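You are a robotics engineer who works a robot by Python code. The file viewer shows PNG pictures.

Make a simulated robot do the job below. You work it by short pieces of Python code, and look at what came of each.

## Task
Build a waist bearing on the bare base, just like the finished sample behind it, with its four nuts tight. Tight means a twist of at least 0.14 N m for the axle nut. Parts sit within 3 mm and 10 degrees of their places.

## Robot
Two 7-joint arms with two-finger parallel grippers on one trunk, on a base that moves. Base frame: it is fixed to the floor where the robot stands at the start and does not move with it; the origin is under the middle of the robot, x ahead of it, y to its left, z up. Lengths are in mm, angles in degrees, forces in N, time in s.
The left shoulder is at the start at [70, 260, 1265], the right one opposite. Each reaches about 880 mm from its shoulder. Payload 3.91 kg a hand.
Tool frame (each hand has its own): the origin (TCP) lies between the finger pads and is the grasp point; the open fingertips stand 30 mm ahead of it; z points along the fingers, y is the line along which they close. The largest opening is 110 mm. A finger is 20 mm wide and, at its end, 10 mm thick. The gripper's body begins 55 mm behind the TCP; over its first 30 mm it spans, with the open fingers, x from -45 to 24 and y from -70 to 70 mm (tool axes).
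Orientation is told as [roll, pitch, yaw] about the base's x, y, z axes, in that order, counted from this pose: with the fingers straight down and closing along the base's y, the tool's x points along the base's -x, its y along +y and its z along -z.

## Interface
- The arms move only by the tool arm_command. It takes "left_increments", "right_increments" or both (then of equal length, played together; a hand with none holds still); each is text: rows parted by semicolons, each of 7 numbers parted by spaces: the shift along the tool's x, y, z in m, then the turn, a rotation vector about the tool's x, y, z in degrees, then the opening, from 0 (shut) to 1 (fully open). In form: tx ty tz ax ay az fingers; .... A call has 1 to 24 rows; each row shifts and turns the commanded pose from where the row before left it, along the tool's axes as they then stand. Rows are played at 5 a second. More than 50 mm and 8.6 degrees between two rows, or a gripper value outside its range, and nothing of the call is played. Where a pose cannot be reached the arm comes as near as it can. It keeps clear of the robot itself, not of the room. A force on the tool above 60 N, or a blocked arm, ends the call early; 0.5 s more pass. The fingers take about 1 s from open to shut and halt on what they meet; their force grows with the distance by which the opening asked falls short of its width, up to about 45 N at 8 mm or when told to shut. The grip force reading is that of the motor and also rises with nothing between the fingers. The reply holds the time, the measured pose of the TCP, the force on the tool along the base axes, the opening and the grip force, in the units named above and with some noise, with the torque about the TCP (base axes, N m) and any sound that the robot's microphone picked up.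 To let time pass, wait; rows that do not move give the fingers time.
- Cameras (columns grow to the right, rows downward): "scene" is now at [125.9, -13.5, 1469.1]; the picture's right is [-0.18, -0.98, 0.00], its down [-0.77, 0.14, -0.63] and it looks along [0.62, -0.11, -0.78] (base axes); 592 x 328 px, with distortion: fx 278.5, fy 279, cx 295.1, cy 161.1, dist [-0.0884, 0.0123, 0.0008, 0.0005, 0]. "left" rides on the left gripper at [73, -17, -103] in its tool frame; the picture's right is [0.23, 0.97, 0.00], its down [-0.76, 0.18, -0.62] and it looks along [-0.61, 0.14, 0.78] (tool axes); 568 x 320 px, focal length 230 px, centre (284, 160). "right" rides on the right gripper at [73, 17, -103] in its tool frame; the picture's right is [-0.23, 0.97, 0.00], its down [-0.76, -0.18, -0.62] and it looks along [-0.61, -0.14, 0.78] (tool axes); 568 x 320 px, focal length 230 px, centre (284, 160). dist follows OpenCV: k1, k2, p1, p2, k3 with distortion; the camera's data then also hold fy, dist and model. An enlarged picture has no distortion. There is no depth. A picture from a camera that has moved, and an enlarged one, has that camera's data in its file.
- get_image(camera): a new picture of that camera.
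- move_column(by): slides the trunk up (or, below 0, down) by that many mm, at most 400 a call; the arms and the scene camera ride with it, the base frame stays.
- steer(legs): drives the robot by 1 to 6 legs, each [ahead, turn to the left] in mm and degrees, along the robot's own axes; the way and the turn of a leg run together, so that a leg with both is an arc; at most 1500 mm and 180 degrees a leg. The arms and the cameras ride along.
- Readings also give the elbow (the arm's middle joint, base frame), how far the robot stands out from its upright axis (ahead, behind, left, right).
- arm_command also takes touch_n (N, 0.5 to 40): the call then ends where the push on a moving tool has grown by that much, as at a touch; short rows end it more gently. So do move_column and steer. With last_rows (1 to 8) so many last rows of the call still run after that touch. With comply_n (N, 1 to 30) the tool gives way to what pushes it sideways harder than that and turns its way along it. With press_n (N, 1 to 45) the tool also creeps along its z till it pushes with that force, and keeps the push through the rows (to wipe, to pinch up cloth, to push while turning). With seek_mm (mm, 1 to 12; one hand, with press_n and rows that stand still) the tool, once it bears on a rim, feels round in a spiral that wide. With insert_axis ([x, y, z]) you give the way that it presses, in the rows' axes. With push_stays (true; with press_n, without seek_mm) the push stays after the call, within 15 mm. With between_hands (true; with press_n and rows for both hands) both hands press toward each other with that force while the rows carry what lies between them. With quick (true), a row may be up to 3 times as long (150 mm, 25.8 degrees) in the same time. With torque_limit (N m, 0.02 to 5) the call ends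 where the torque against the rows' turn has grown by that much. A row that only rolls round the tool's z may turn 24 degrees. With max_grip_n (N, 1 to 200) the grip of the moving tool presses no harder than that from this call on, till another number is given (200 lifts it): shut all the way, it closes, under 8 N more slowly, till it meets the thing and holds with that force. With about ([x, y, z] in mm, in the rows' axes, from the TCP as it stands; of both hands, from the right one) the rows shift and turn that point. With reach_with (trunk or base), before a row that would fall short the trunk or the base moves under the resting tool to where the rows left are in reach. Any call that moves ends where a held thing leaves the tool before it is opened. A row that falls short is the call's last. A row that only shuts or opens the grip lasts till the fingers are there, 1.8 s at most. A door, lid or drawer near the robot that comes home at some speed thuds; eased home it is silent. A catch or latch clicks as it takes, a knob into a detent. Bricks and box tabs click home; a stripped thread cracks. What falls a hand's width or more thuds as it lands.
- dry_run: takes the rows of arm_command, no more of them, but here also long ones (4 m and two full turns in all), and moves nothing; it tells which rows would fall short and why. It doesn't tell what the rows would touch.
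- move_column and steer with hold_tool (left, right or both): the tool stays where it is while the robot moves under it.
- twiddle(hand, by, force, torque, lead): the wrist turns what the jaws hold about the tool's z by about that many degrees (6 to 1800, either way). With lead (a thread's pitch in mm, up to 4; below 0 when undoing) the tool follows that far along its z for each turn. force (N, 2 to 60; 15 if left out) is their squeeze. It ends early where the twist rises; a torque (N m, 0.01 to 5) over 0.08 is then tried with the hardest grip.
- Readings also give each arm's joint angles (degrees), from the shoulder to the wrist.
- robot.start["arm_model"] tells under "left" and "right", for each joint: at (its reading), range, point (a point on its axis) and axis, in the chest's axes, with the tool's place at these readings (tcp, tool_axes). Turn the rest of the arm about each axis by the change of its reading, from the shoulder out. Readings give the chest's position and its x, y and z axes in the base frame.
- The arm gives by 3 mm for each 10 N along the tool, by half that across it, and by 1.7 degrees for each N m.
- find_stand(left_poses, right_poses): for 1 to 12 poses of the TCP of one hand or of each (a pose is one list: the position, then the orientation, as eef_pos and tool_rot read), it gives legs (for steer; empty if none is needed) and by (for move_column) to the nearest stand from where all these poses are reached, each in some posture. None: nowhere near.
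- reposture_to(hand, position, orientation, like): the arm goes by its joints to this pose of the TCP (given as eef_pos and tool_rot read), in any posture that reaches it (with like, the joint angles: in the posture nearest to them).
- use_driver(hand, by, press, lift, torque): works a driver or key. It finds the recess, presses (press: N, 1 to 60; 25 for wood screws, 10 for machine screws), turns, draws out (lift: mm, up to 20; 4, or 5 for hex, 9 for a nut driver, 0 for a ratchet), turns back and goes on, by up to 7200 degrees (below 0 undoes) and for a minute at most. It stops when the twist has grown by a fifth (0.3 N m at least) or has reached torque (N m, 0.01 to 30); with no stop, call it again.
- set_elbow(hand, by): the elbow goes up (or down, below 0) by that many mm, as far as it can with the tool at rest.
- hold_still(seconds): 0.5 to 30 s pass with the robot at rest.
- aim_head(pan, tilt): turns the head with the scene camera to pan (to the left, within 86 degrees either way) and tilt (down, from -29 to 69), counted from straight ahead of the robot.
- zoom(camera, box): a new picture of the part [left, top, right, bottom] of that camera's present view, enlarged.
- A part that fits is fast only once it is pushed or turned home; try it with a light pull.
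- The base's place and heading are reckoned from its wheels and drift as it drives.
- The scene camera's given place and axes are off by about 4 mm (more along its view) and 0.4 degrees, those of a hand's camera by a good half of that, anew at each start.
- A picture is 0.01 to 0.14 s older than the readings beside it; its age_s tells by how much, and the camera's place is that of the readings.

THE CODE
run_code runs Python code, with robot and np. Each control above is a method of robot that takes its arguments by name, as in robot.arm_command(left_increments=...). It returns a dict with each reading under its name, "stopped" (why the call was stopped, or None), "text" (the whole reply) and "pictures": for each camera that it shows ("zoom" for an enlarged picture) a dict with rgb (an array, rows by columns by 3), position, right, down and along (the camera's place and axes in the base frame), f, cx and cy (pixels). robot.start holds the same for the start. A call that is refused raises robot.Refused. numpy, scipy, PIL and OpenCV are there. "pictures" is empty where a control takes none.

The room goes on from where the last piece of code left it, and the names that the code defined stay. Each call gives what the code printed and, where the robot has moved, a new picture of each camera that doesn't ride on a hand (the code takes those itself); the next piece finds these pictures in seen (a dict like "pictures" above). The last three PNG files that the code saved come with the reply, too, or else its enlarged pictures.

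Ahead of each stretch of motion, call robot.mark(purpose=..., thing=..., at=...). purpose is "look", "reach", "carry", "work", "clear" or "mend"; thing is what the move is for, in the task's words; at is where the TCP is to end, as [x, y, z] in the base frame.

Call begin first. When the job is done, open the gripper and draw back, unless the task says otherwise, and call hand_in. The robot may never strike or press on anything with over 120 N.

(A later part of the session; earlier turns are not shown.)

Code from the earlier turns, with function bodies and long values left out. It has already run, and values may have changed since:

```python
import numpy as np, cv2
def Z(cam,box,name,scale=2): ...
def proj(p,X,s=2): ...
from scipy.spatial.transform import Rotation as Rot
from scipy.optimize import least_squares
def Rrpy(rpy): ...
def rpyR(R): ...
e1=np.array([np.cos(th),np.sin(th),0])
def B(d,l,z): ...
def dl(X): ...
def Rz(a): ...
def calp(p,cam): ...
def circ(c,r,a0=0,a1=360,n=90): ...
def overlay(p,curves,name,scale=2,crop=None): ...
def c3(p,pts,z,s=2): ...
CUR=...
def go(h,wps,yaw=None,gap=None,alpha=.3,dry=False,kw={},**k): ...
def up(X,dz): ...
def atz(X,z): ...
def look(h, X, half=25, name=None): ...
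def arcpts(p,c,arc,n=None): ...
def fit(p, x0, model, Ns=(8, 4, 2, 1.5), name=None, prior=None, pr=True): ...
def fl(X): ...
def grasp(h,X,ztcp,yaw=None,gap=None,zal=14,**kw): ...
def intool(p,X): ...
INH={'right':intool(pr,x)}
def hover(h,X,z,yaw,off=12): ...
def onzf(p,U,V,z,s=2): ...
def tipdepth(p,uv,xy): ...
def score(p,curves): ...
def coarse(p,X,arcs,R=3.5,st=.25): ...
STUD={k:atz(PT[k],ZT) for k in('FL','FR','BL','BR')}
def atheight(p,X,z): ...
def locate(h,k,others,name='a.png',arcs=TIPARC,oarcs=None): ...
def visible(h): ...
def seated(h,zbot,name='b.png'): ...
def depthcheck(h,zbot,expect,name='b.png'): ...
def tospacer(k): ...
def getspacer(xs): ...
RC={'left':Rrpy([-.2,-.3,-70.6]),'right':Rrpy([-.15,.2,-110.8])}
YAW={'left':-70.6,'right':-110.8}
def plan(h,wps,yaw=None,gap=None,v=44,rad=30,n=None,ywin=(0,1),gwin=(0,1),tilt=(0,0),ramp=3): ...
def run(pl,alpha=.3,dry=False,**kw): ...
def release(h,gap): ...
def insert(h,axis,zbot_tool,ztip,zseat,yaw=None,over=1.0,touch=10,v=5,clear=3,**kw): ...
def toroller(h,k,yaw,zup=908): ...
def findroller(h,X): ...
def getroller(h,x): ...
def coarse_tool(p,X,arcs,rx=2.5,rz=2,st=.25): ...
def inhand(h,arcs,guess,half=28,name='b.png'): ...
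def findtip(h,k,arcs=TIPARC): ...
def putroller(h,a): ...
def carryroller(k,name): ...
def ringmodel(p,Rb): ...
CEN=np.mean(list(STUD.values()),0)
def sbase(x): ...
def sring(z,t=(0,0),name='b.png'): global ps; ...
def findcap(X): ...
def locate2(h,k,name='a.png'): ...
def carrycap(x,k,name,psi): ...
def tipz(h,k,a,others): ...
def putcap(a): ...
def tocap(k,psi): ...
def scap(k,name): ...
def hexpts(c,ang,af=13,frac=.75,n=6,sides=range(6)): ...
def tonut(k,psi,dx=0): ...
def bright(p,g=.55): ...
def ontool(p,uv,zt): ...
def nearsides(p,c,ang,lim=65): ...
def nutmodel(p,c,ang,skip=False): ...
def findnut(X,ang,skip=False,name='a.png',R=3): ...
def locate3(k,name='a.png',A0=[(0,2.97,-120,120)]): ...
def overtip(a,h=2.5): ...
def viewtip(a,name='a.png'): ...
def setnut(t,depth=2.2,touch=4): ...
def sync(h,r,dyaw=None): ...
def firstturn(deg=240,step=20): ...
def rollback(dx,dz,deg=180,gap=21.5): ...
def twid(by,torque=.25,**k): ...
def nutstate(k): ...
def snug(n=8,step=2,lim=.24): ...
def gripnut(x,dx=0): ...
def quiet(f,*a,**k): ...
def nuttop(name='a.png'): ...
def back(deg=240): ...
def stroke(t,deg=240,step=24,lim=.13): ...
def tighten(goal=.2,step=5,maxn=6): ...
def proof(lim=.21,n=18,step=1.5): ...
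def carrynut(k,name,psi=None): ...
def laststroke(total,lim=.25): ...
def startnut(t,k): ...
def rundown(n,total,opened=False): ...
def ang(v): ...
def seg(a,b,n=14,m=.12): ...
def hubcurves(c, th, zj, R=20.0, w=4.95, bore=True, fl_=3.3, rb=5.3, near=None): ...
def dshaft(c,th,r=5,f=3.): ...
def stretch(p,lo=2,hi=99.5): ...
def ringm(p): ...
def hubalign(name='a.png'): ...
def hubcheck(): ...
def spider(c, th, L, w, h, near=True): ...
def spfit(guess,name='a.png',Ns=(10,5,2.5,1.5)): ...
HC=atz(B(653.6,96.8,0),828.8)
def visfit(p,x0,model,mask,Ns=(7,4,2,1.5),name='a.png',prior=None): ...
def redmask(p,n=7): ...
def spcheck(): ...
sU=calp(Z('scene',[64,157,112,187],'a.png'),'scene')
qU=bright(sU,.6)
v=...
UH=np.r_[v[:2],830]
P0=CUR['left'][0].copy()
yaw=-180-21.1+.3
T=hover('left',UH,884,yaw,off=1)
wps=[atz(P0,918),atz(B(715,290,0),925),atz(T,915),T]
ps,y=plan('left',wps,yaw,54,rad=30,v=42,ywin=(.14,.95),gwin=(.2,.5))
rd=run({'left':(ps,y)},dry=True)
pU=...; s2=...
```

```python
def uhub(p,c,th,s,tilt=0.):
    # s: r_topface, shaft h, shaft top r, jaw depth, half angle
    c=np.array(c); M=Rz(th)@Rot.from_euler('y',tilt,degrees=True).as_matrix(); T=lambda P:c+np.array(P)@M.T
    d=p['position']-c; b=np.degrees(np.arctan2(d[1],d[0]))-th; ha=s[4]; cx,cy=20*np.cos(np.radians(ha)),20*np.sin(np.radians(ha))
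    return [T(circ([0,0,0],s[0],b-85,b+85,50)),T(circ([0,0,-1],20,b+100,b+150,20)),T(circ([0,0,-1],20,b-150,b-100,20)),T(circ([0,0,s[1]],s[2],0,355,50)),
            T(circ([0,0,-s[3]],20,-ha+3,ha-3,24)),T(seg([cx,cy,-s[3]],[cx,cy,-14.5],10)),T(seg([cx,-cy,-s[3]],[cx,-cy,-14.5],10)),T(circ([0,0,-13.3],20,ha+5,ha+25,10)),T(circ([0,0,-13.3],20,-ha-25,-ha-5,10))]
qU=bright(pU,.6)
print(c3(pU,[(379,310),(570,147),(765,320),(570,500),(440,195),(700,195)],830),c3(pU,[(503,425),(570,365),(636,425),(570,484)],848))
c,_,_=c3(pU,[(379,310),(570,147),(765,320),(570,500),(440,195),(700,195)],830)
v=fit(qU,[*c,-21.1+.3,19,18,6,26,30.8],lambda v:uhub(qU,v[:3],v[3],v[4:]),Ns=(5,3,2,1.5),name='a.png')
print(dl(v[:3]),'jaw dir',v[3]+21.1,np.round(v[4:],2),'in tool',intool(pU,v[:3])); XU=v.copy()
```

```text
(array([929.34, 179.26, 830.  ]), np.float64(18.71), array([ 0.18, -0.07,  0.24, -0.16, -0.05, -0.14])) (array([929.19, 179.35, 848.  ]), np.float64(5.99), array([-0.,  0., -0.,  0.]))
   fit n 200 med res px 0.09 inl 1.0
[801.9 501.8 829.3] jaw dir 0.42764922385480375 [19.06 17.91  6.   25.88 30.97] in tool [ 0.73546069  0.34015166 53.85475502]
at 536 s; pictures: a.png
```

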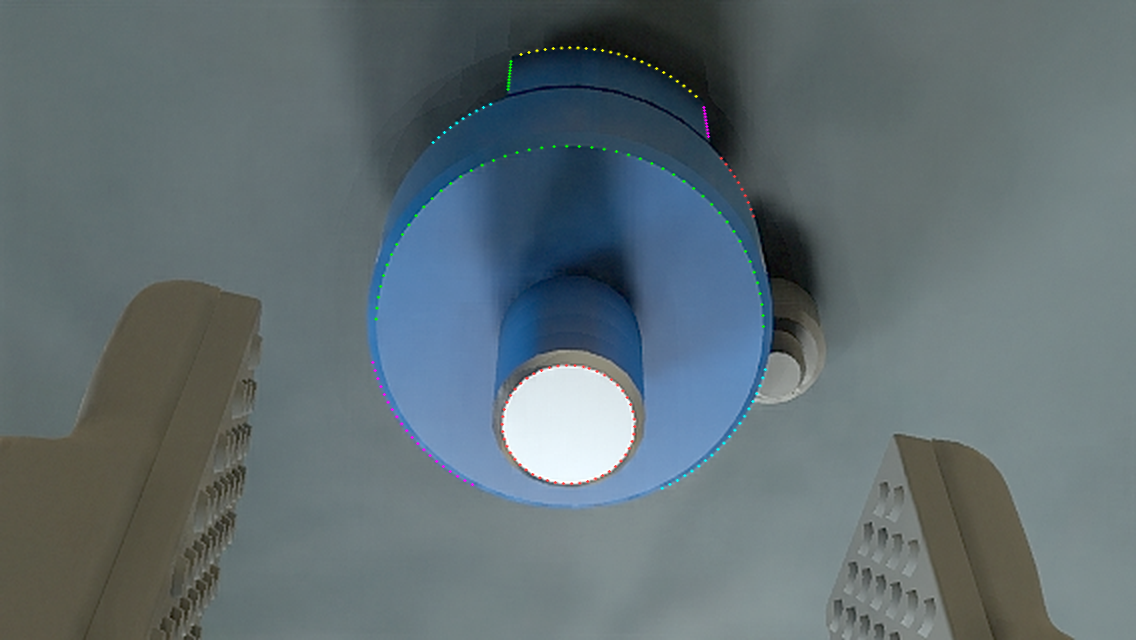

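```python
X=XU[:3].copy(); SU=XU[4:].copy()
r=grasp('left',X,848.6,max_grip_n=200)
def ufit(guess,name='a.png',Ns=(10,5,2.5,1.5),tilt=False):
    P,R=CUR['left']; Xh=P+R@np.array(guess); p=look('left',up(Xh,-5),32); q=bright(p,.6); th=rpyR(R)[2]+180
    v=fit(q,[*Xh,th,0.],lambda v:uhub(q,v[:3],v[3],SU,v[4]),Ns=Ns,name=name,prior=(None if tilt else (lambda v:np.array([v[4]/.05]))))
    print('upper hub in tool',np.round(intool(p,v[:3]),2),'rel angle',round((v[3]-th+180)%360-180,2),'tilt',round(v[4],2),'bench',dl(v[:3]),round((v[3]+21.1+180)%360-180,2)); return intool(p,v[:3]),(v[3]-th+180)%360-180
INH['left'],THU=ufit([0,0,19.3])
```

```text
left t 538.8 stop: None | dl [803.  502.  850.2] rot [0.0, 0.3, 159.1] F [-0.1, 0.4, 1.0] T [0.01, -0.04, 0.0] gap 38.3 gf 45.4 q [98.2, 37.0, -124.4, 65.1, -65.2, 17.9, -60.0]
   rows 6 read-pred [ 1.1 -0.2  1.6]
   >> left_mean force: [0.06, -0.03, 0.51]
   fit n 202 med res px 0.16 inl 0.87
upper hub in tool [-0.54  0.07 19.83] rel angle 0.11 tilt -0.2 bench [801.7 501.8 829.1] 0.31
at 539 s; pictures: scene, a.png
```

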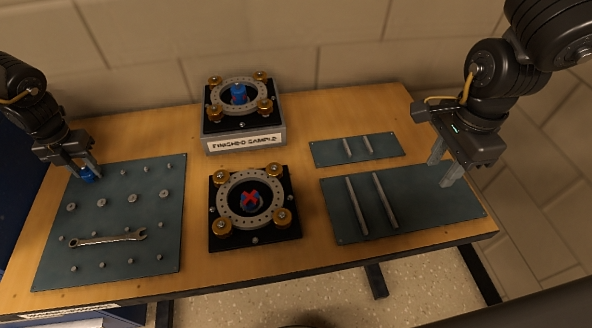

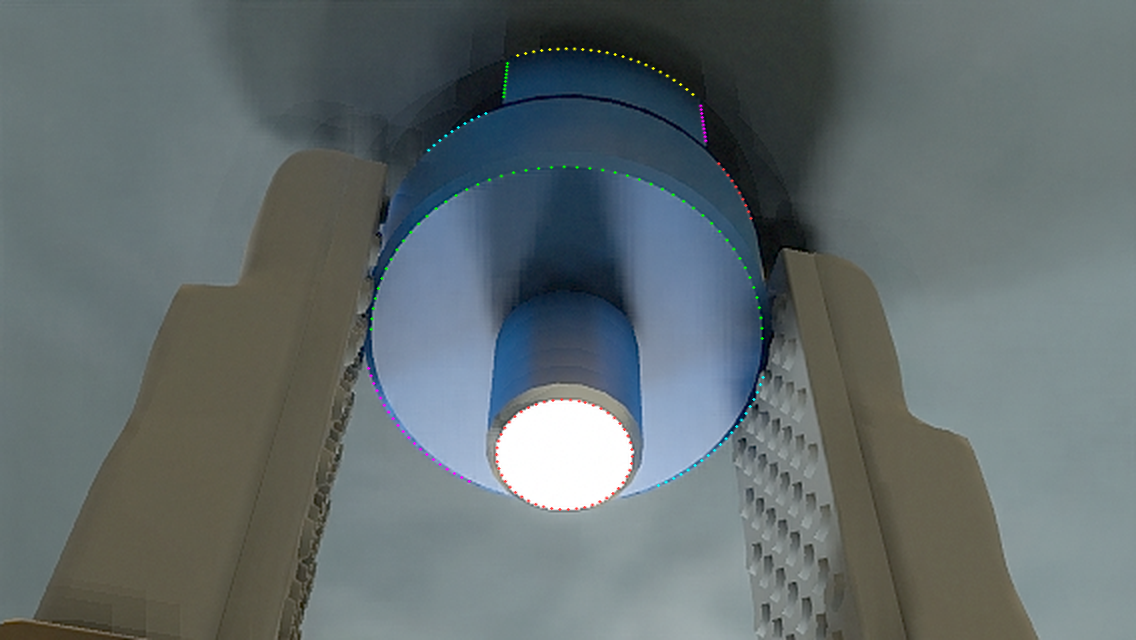

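```python
yaw=-200.8; R1=Rrpy([0,0,yaw]); HC=atz(B(653.8,96.9,0),828.8)
T=atz(HC,892)-R1@np.array([INH['left'][0],INH['left'][1],0]); P0=CUR['left'][0].copy()
wps=[atz(P0,915),atz(B(700,290,0),932),atz(T,930),T]
ps,y=plan('left',wps,yaw,None,rad=28,v=40,ramp=4); print(len(ps),[round(p[0][2]) for p in ps],[round(np.linalg.norm((p[0]-T)[:2])) for p in ps])
rd=run({'left':(ps,y)},dry=True)
if 'every row is in reach' in rd['text']:
    robot.mark(purpose='carry',thing='upper coupling hub',at=atz(T,874.5).round(1).tolist())
    r=run({'left':(ps,y)},alpha=.4)
    INH['left'],THU=ufit(INH['left'],'a.png',Ns=(3,2,1.5),tilt=True)
    S,qW=hubalign('b.png'); print('disc via ring in tool',np.round(intool(qW,S),2))
```

```text
17 [857, 875, 900, 917, 920, 923, 925, 928, 931, 932, 931, 931, 931, 930, 917, 901, 892] [431, 431, 429, 402, 364, 325, 287, 249, 211, 173, 134, 96, 57, 23, 2, 0, 0]
17 rows; every row is in reach
left t 542.7 stop: None | dl [654.5  96.5 890.7] rot [0.1, 0.3, 159.1] F [1.3, -0.5, -0.8] T [0.04, 0.0, 0.01] gap 38.3 gf 44.8 q [103.6, 2.7, -111.6, 102.9, -66.7, 8.5, 9.3]
   rows 17 read-pred [-0.1 -0.5 -1.3]
   fit n 204 med res px 0.12 inl 0.97
upper hub in tool [-0.4   0.03 19.53] rel angle -0.18 tilt -0.1 bench [654.1  96.7 871.9] 0.02
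   fit n 126 med res px 0.07 inl 0.99
disc via ring in tool [-2.31 -0.26 77.86]
at 543 s; pictures: scene, a.png, b.png
```

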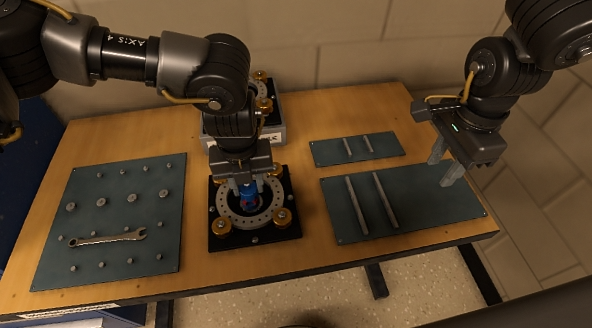

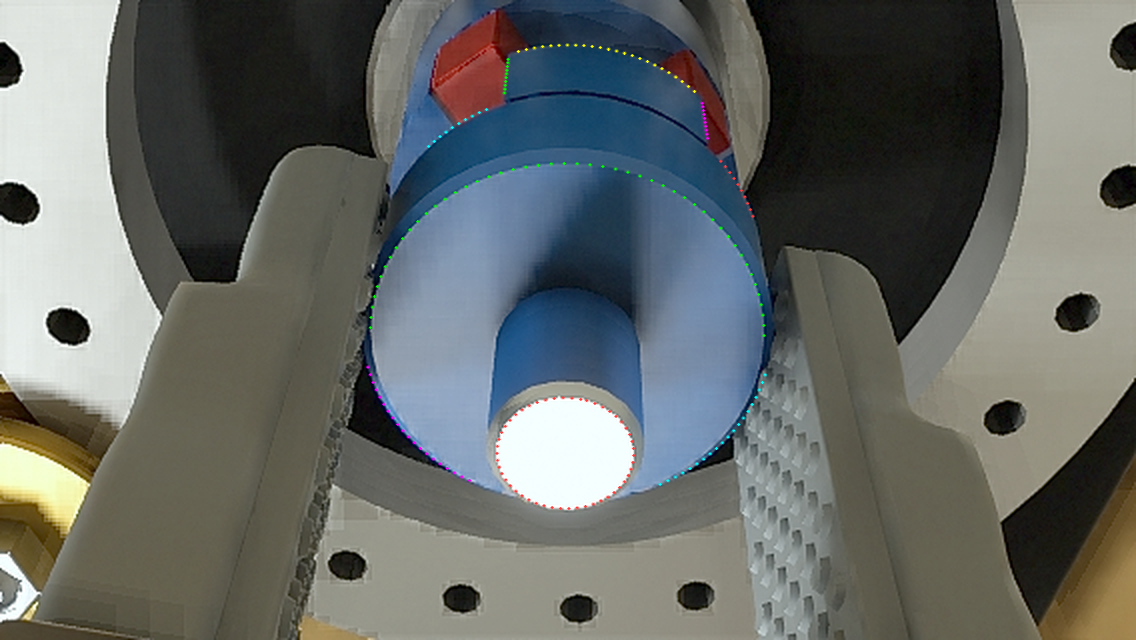

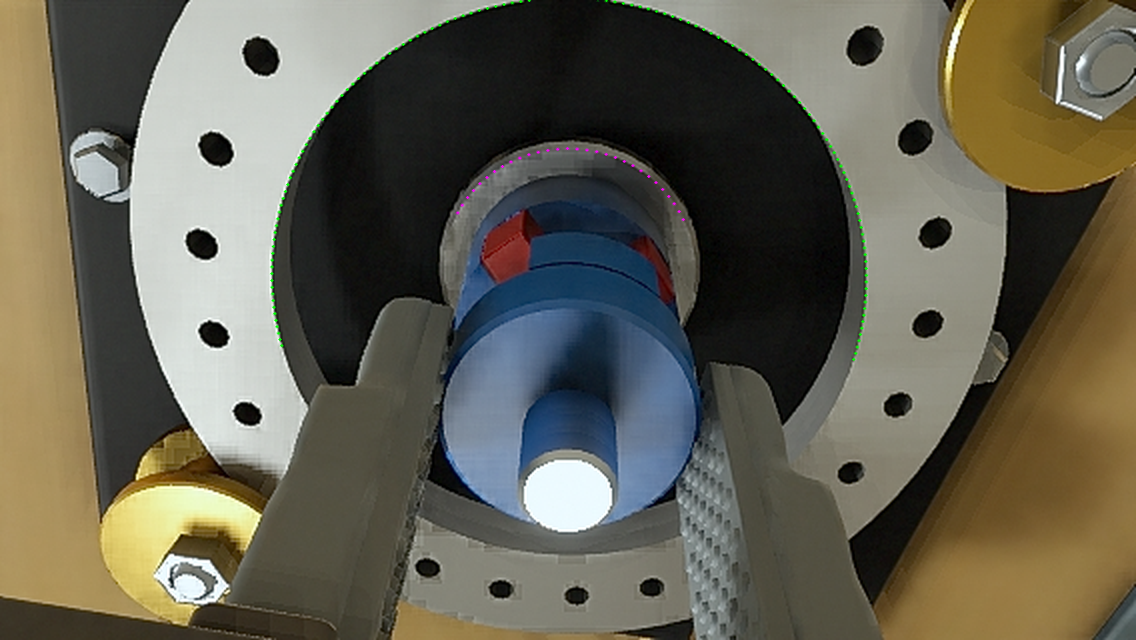

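```python
def spdirect(S,name='a.png'):
    Cs=up(S,25.1); p=look('left',Cs+e1*14+[0,0,-4],15); q=bright(p,.6); L,w,h=19.93,4.45,10.7
    def m(v):
        M=Rz(v[2]); T=lambda P:np.r_[v[:2],Cs[2]]+np.array(P)@M.T
        # th = direction of the arm at +45 deg from the camera; the other arm lies along -y
        return [T(seg([L,-w,-h],[L,w,-h],10,.2)),T(seg([-w,-L,-h],[w,-L,-h],10,.2)),T(seg([L-5,-w,-h],[L,-w,-h],8,.2)),T(seg([w,-L+5,-h],[w,-L,-h],8,.2)),
                T(seg([L-5,w,0],[L,w,0],8,.2)),T(seg([-w,-L+4,0],[-w,-L,0],8,.2))]
    v=fit(q,[Cs[0],Cs[1],45.4-21.1],m,Ns=(6,3,2),name=name)
    print('spider direct in tool',np.round(intool(p,np.r_[v[:2],Cs[2]]),2),'angle',round(v[2]+21.1-45,2)); return intool(p,np.r_[v[:2],Cs[2]]),v[2]+21.1-45
sd,sa=spdirect(S)
```

```text
fit n 51 med res px 0.23 inl 0.78
spider direct in tool [-2.01 -0.19 52.76] angle 1.63
at 543 s; pictures: a.png
```

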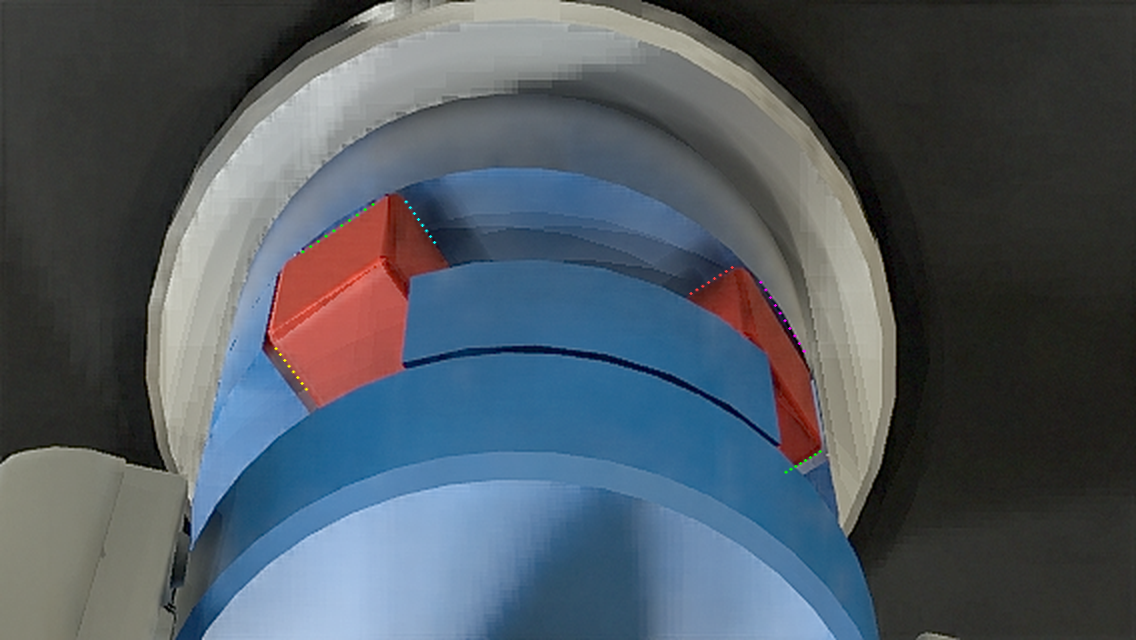

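```python
Cs=up(S,25.1); p=look('left',Cs+e1*14+[0,0,-4],15); L,w,h=19.85,4.35,10.7
obs=[((385,260),(L,-w,0)),((391,194),(L,-w,-h)),((267,340),(L,w,0)),((747,333),(w,-L,0)),((738,267),(w,-L,-h)),((822,447),(-w,-L,0))]
f=lambda v:np.concatenate([proj(p,np.r_[v[:2],Cs[2]]+Rz(v[2])@np.array(X))-uv for uv,X in obs])
s=least_squares(f,[Cs[0],Cs[1],45.4-21.1]); print(np.round(intool(p,np.r_[s.x[:2],Cs[2]]),2),s.x[2]+21.1-45,np.round(s.fun,1))
X=np.array([onzf(s2,u,v,839.8) for u,v in [(449,97),(398,152),(660,64),(722,100),(746,285),(696,340),(479,374),(413,332)]])
a=[X[i:i+2].mean(0) for i in (0,2,4,6)]; print(ang(a[0]-a[2]),ang(a[1]-a[3]),dl(X.mean(0)))
Y=np.array([onzf(s2,u,v,840.8) for u,v in [(394,156),(409,326),(503,222),(727,100),(751,265),(639,203)]]); print(dl(Y.mean(0)),ang(Y[:2].mean(0)-Y[3:5].mean(0)))
```

```text
[-2.37 -0.47 52.76] 1.5422003744389627 [-2.4 -0.3  0.1  0.7 -4.3 -0.4  2.9  0.2  2.3 -1.4  1.7  2. ]
45.7 -44.0 [653.8  97.2 839.8]
[653.7  97.  840.8] 91.8
at 543 s; pictures: 554_zoom.png
```

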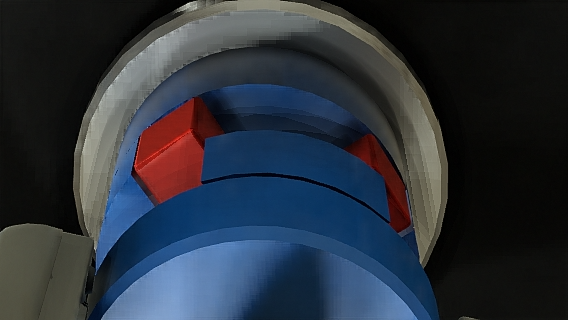

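```python
P,R=CUR['left']
r=go('left',[P+R@np.array([-1.75,-.15,5.0])],YAW['left']+.9,n=3,ramp=1,alpha=.1)
INH['left'],THU=ufit(INH['left'],'b.png',Ns=(3,2,1.5),tilt=True)
S,qW=hubalign('c.png'); print('disc via ring in tool',np.round(intool(qW,S),2))
sd,sa=spdirect(S)
```

```text
left t 543.4 stop: None | dl [651.9  97.  888. ] rot [-0.1, 0.2, 160.0] F [0.3, 0.4, -0.2] T [0.0, -0.01, 0.01] gap 38.3 gf 45.1 q [103.2, 2.7, -111.6, 103.1, -66.7, 7.9, 10.5]
   rows 3 read-pred [-0.7  0.3  1.5]
   fit n 204 med res px 0.14 inl 0.97
upper hub in tool [-0.35  0.05 19.46] rel angle 0.14 tilt 0.01 bench [652.3  96.9 867.2] 1.24
   fit n 122 med res px 0.08 inl 0.99
disc via ring in tool [-0.25  0.09 74.36]
   fit n 52 med res px 0.26 inl 0.87
spider direct in tool [-2.000e-02  1.000e-01  4.926e+01] angle 1.87
at 543 s; pictures: scene, b.png, c.png, a.png
```

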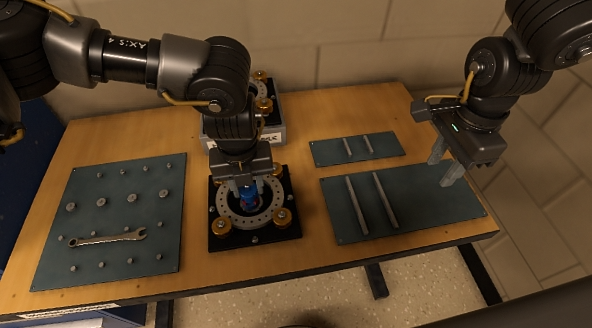

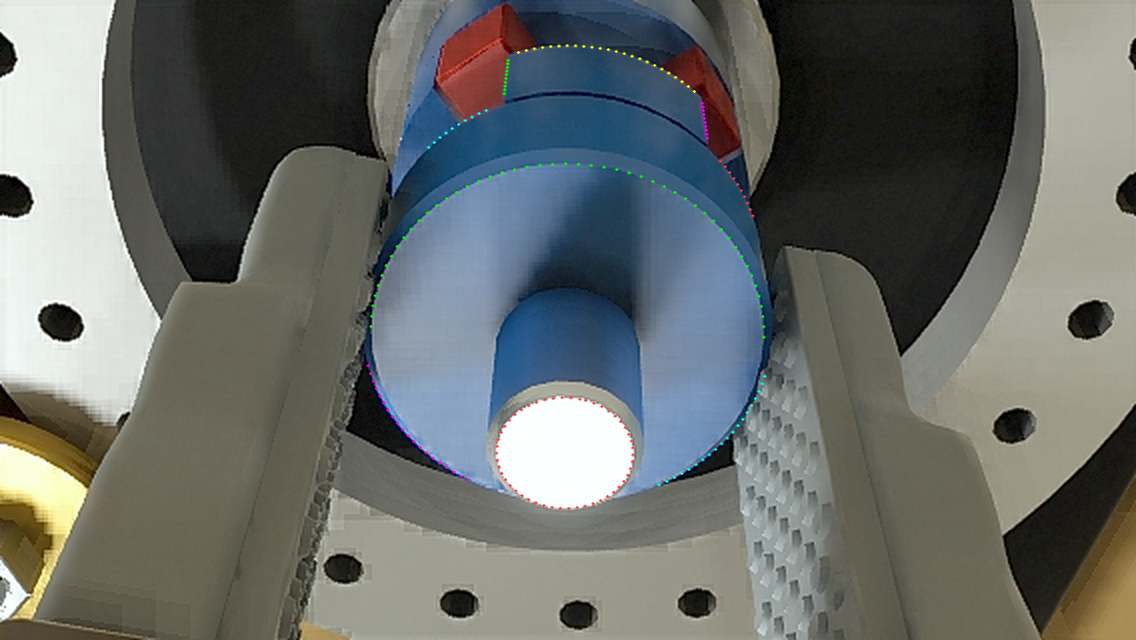

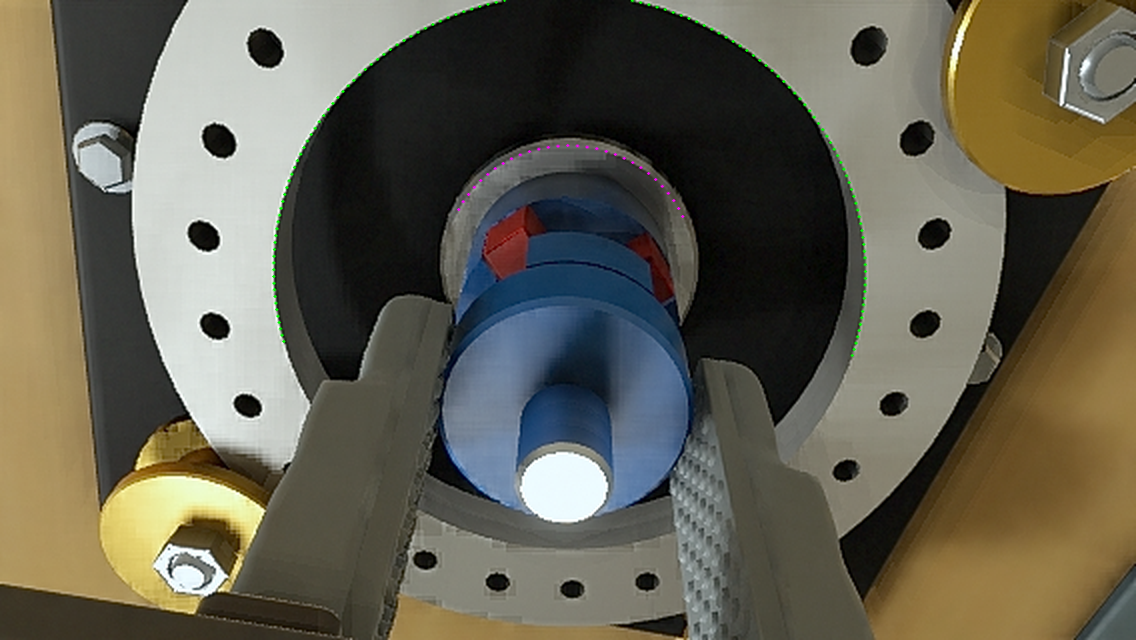

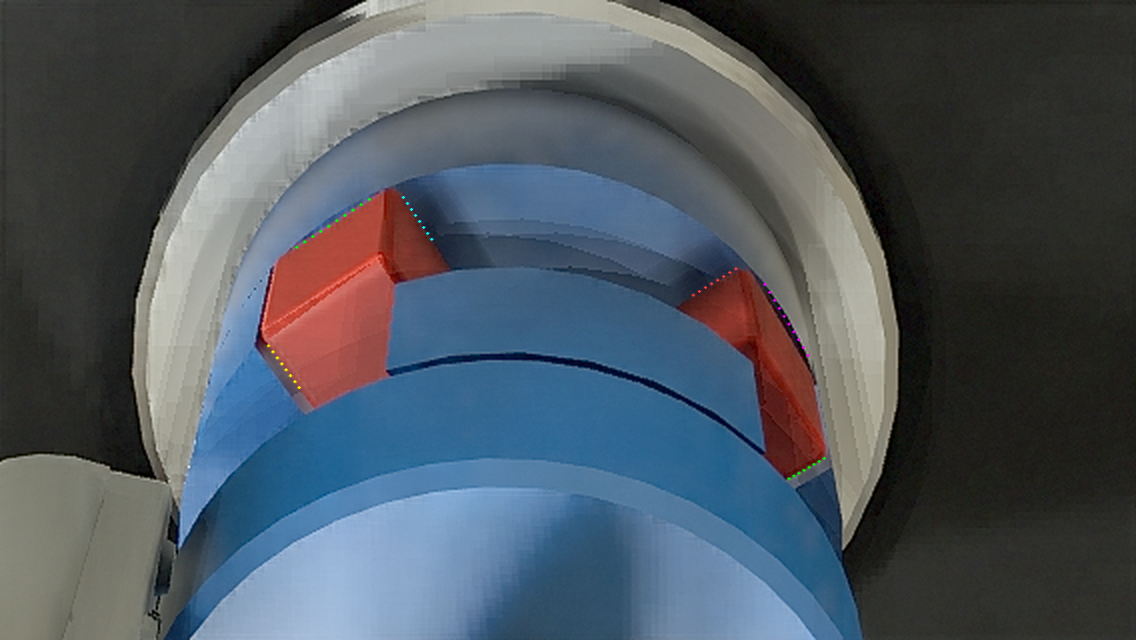

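```python
P,R=CUR['left']; A=P+R@np.array([.1,0,0.8])
ps=[(A,RC['left'],0.)]+[(up(A,-z),RC['left'],0.) for z in (.8,1.6,2.5,3.5,4.8,6.5,8.5,10.5,12.5,14,15,15.6,15.6,15.6)]
r=run({'left':(ps,YAW['left'])},alpha=.2,touch_n=7)
g,_=ufit(INH['left'],'b.png',Ns=(3,2,1.5),tilt=True)
S,qW=hubalign('c.png'); print('disc via ring in tool',np.round(intool(qW,S),2),'stack height',round(intool(qW,S)[2]-g[2],2))
p=look('left',up(S,22)+e1*14,15); overlay(bright(p,.6),[],'a.png')
```

```text
left t 546.6 stop: None | dl [653.   98.  873.5] rot [-0.1, 0.3, 160.0] F [-0.4, 1.2, 6.8] T [0.03, -0.04, 0.02] gap 38.3 gf 45.0 q [101.5, 2.4, -112.5, 102.3, -66.2, 6.5, 9.9]
   rows 15 read-pred [0.7 0.8 3.3]
   >> left_mean force: [0.33, 0.51, 5.58]
   fit n 204 med res px 0.13 inl 0.96
upper hub in tool [-0.39  0.04 19.48] rel angle 0.17 tilt -0.07 bench [652.5  97.1 851.4] 1.27
   fit n 125 med res px 0.07 inl 1.0
disc via ring in tool [-0.42  0.75 59.82] stack height 40.33
at 547 s; pictures: scene, b.png, c.png, a.png
```

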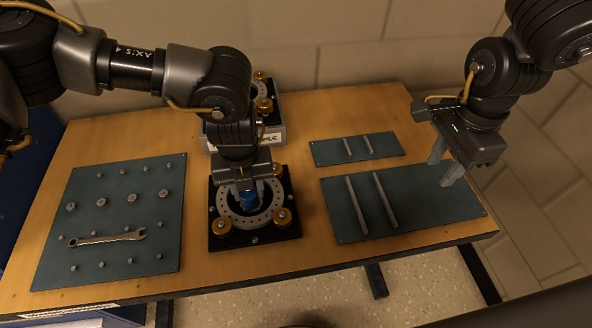

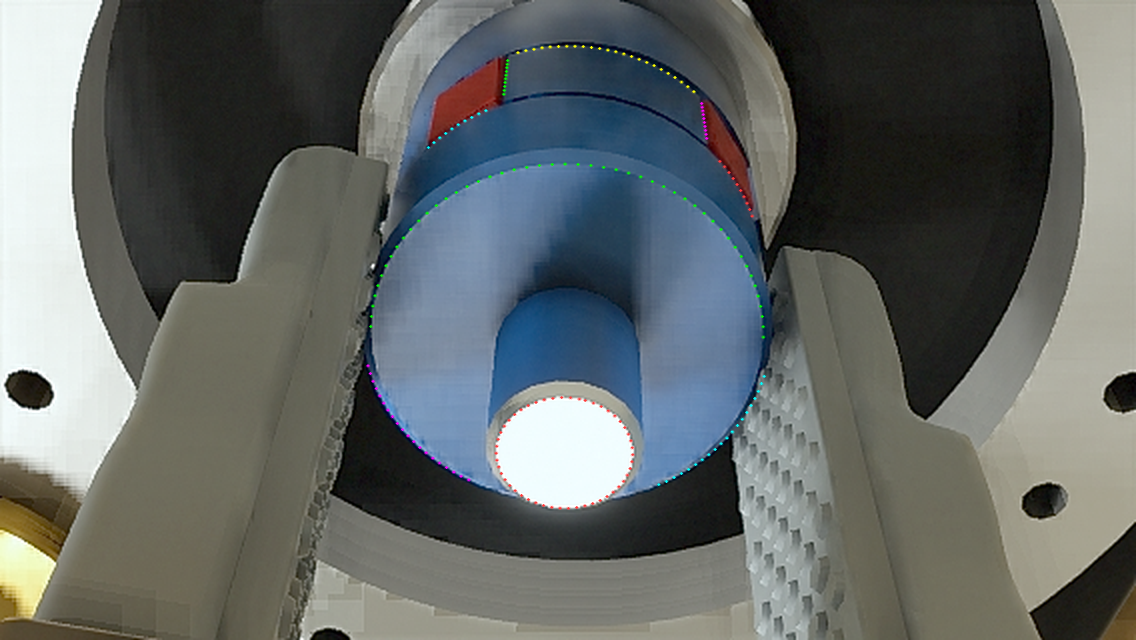

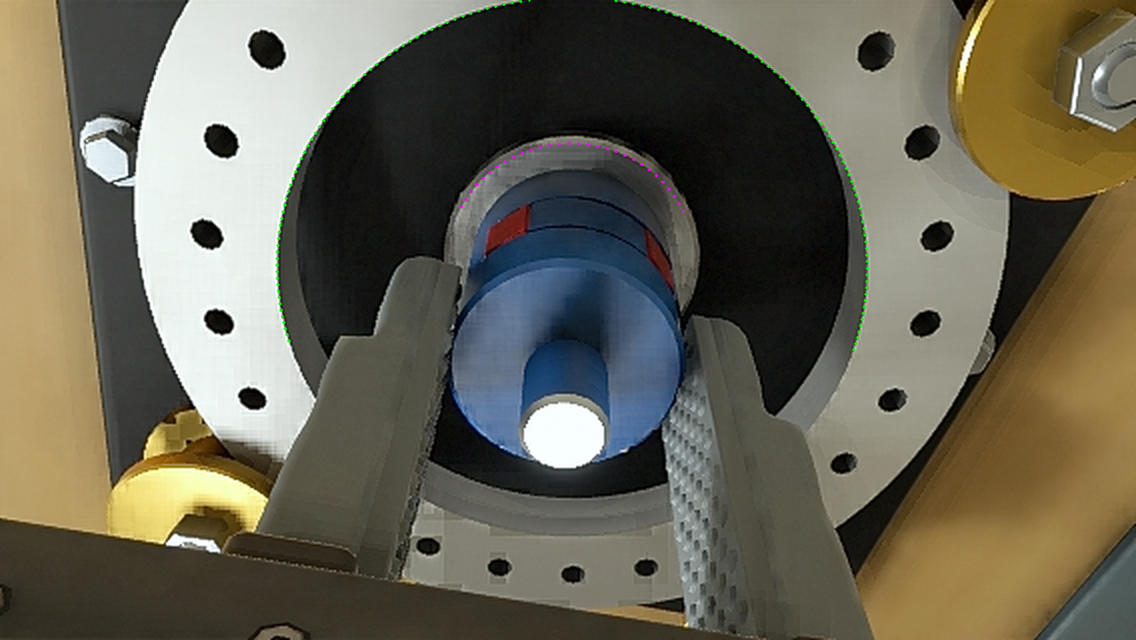

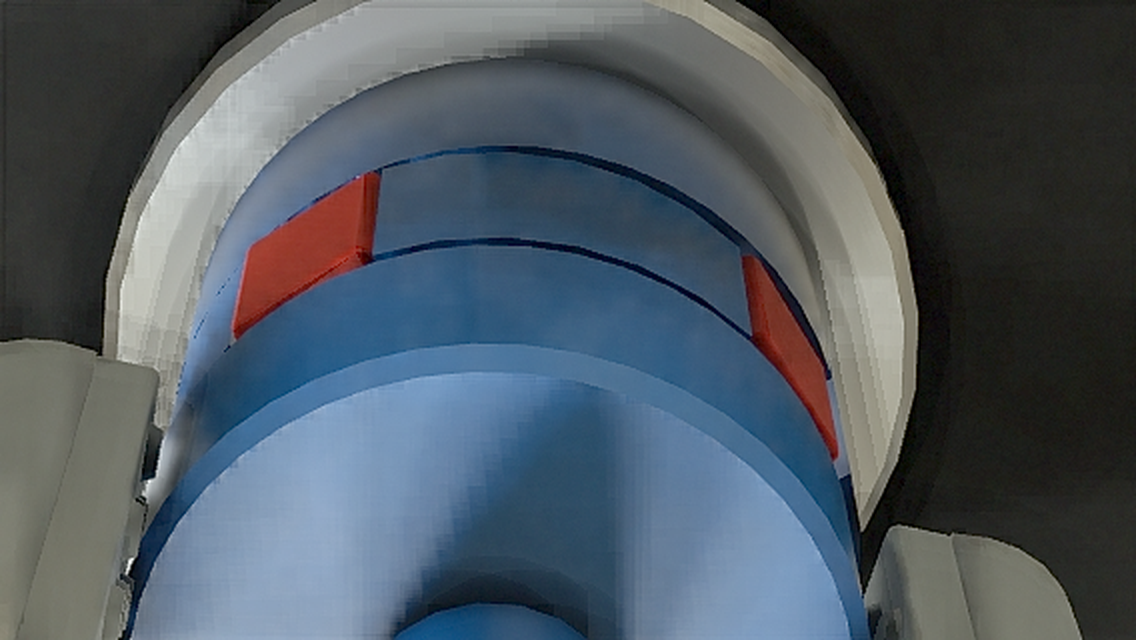

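```python
P0=CUR['left'][0].copy(); PK=B(600,340,1010)
robot.mark(purpose='clear',thing='upper coupling hub',at=PK.round(1).tolist())
r=release('left',56)
r=go('left',[atz(P0,975),PK],None,None,rad=40,v=42,ramp=3)
sB=calp(Z('scene',[182,160,328,256],'a.png'),'scene')
sS=calp(Z('scene',[180,62,300,140],'b.png'),'scene')
```

```text
left t 547.8 stop: None | dl [653.2  97.7 873.4] rot [-0.1, 0.2, 160.0] F [0.3, -0.1, 0.4] T [-0.01, 0.0, -0.01] gap 55.4 gf 0.1 q [101.5, 2.4, -112.5, 102.3, -66.2, 6.5, 9.9]
   rows 1 read-pred [0.6 0.4 2.5]
   >> left_mean force: [0.23, -0.01, 0.39]
left t 550.6 stop: None | dl [ 598.3  341.1 1010.3] rot [-0.1, 0.2, 160.0] F [0.5, -0.1, 0.4] T [0.02, 0.02, 0.01] gap 55.4 gf 0.2 q [126.1, 41.5, -115.6, 132.3, -71.8, 18.9, -1.2]
   rows 11 read-pred [-1.2  1.6  0.3]
a.png 3.34 times; it has an f, cx and cy of its own {'position': [315.2, -64.9, 1368.8], 'right': [-0.5151, -0.8571, 0.0001], 'down': [-0.6664, 0.4004, -0.6289], 'along': [0.539, -0.324, -0.7775], 'f': 930.9, 'cx': 434.3, 'cy': 3.7, 'age_s': 0.113}
b.png 4.06 times; it has an f, cx and cy of its own {'position': [315.2, -64.9, 1368.8], 'right': [-0.5151, -0.8571, 0.0001], 'down': [-0.6664, 0.4004, -0.6289], 'along': [0.539, -0.324, -0.7775], 'f': 1131.2, 'cx': 526.3, 'cy': 413.5, 'age_s': 0.113}
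at 551 s; pictures: scene, a.png, b.png
```

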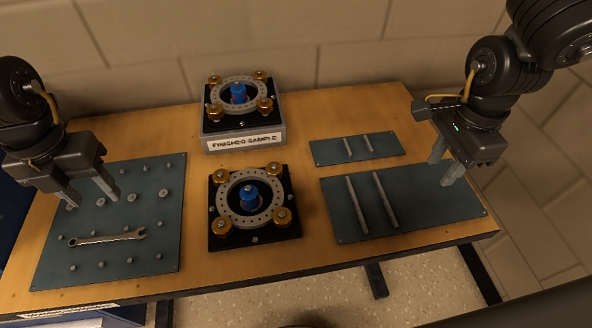

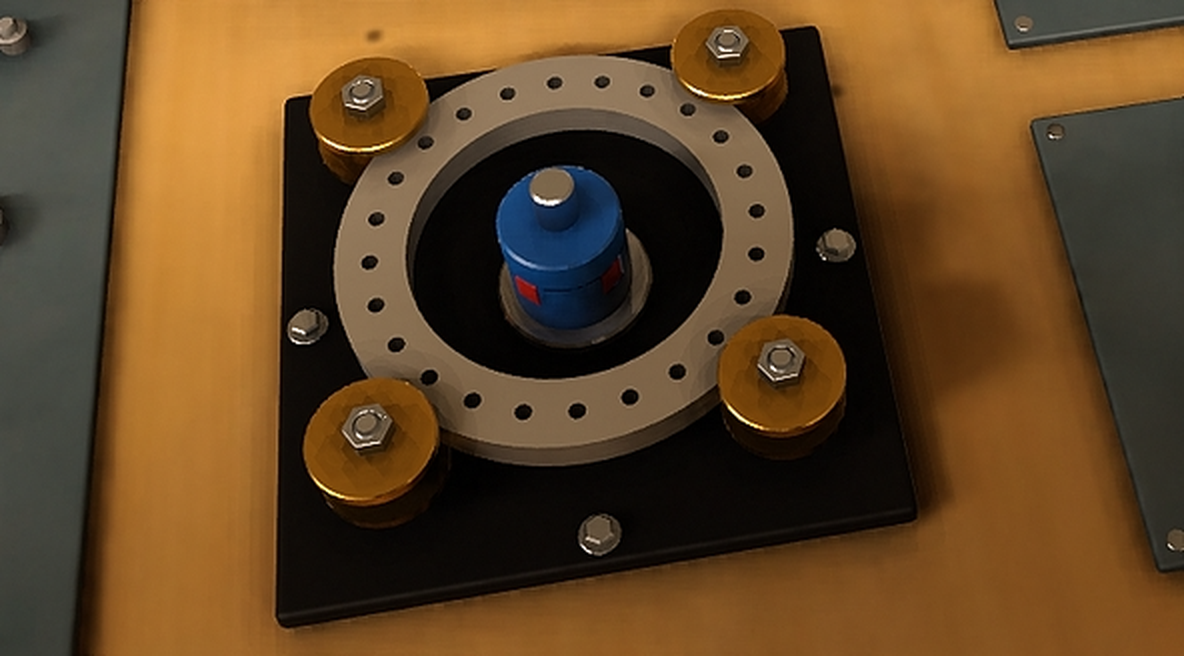

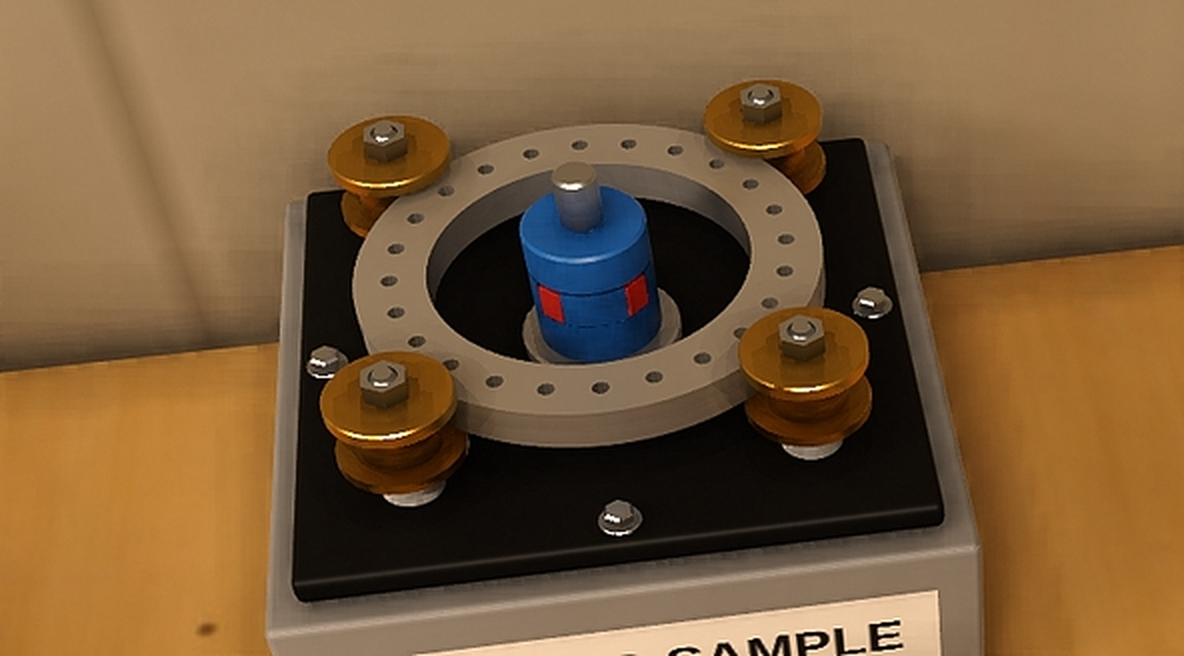

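```python
scB=[(306,321),(597,529),(834,240)]; scS=[(324,356),(619,512),(871,297)]
XB=[onzf(sB,u,v,813.5) for u,v in scB]
s=least_squares(lambda t:np.concatenate([proj(sS,X+t)-uv for X,uv in zip(XB,scS)]),e1*220+[0,0,60]); tS=s.x; print('sample offset',dl(tS),np.round(s.fun,1))
def build(t):
    o=[circ(atz(CEN,839.5)+t,52,n=70),circ(atz(CEN,854.8)+t,19,n=36),circ(atz(CEN,872.7)+t,6,n=16)]
    for k,X in STUD.items(): o+=[circ(atz(X,853.3)+t,3,n=10),circ(atz(X,845.5)+t,20,n=36)]
    return o
overlay(bright(sB,.7),build(np.zeros(3)),'a.png'); overlay(bright(sS,.7),build(tS),'b.png')
sA=Z('scene',[10,120,200,300],'c.png')
```

```text
sample offset [276.4   0.9  72.1] [ 0.9  0.3 -1.4  0.4  0.6 -0.7]
c.png 1.63 times; it has an f, cx and cy of its own {'position': [315.2, -64.9, 1368.8], 'right': [-0.5151, -0.8571, 0.0001], 'down': [-0.6664, 0.4004, -0.6289], 'along': [0.539, -0.324, -0.7775], 'f': 453.6, 'cx': 560.3, 'cy': 74.4, 'age_s': 0.113}
at 551 s; pictures: a.png, b.png, c.png
```

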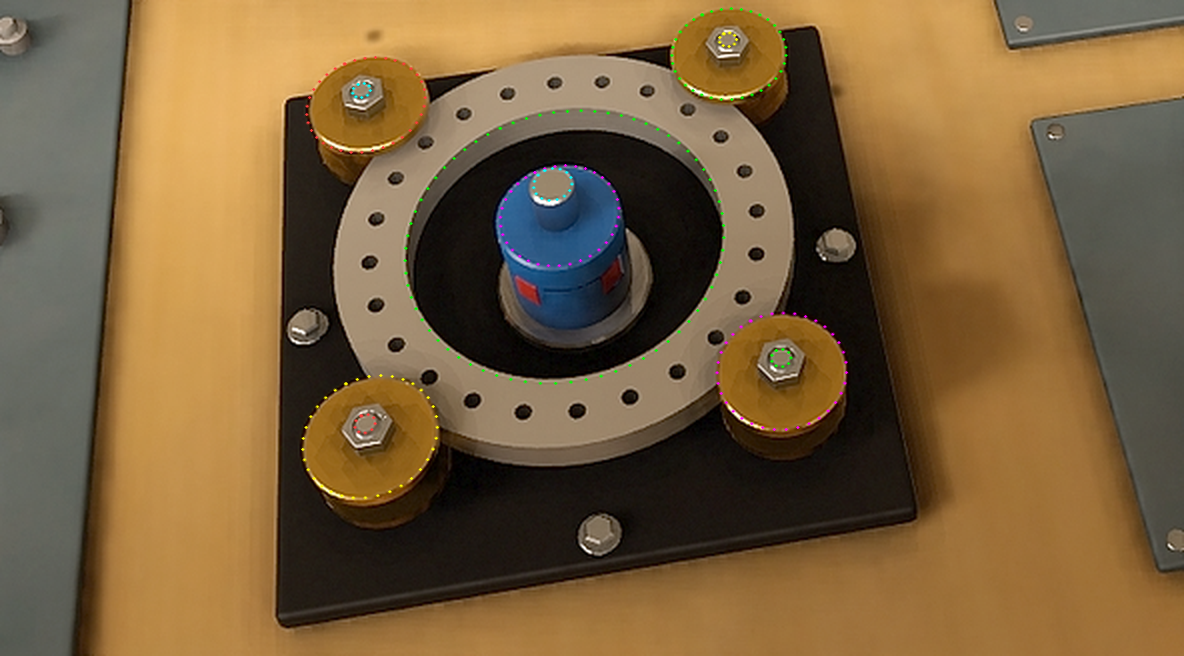

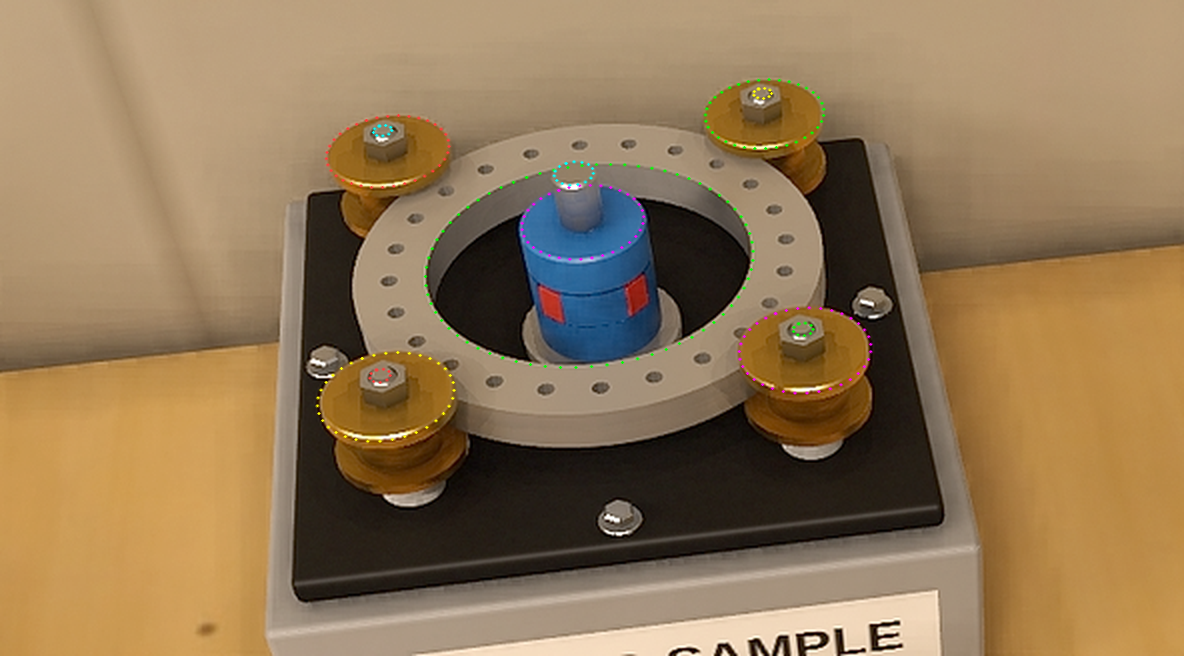

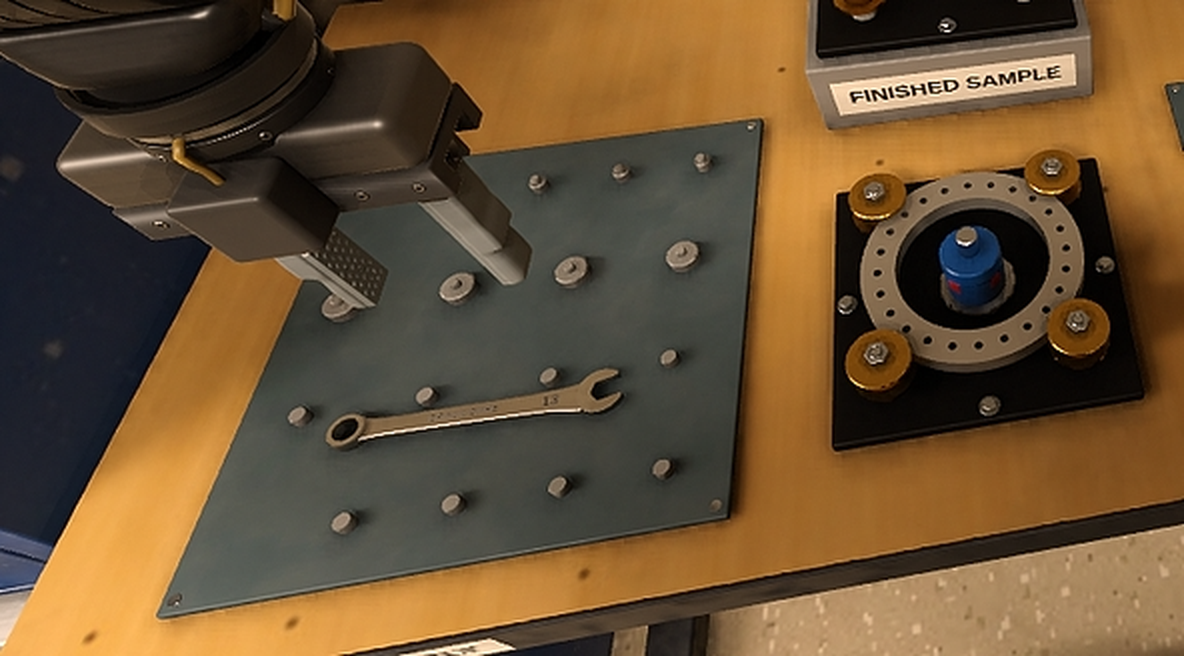

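Request:
hand_in()

```text
Handed in.
```

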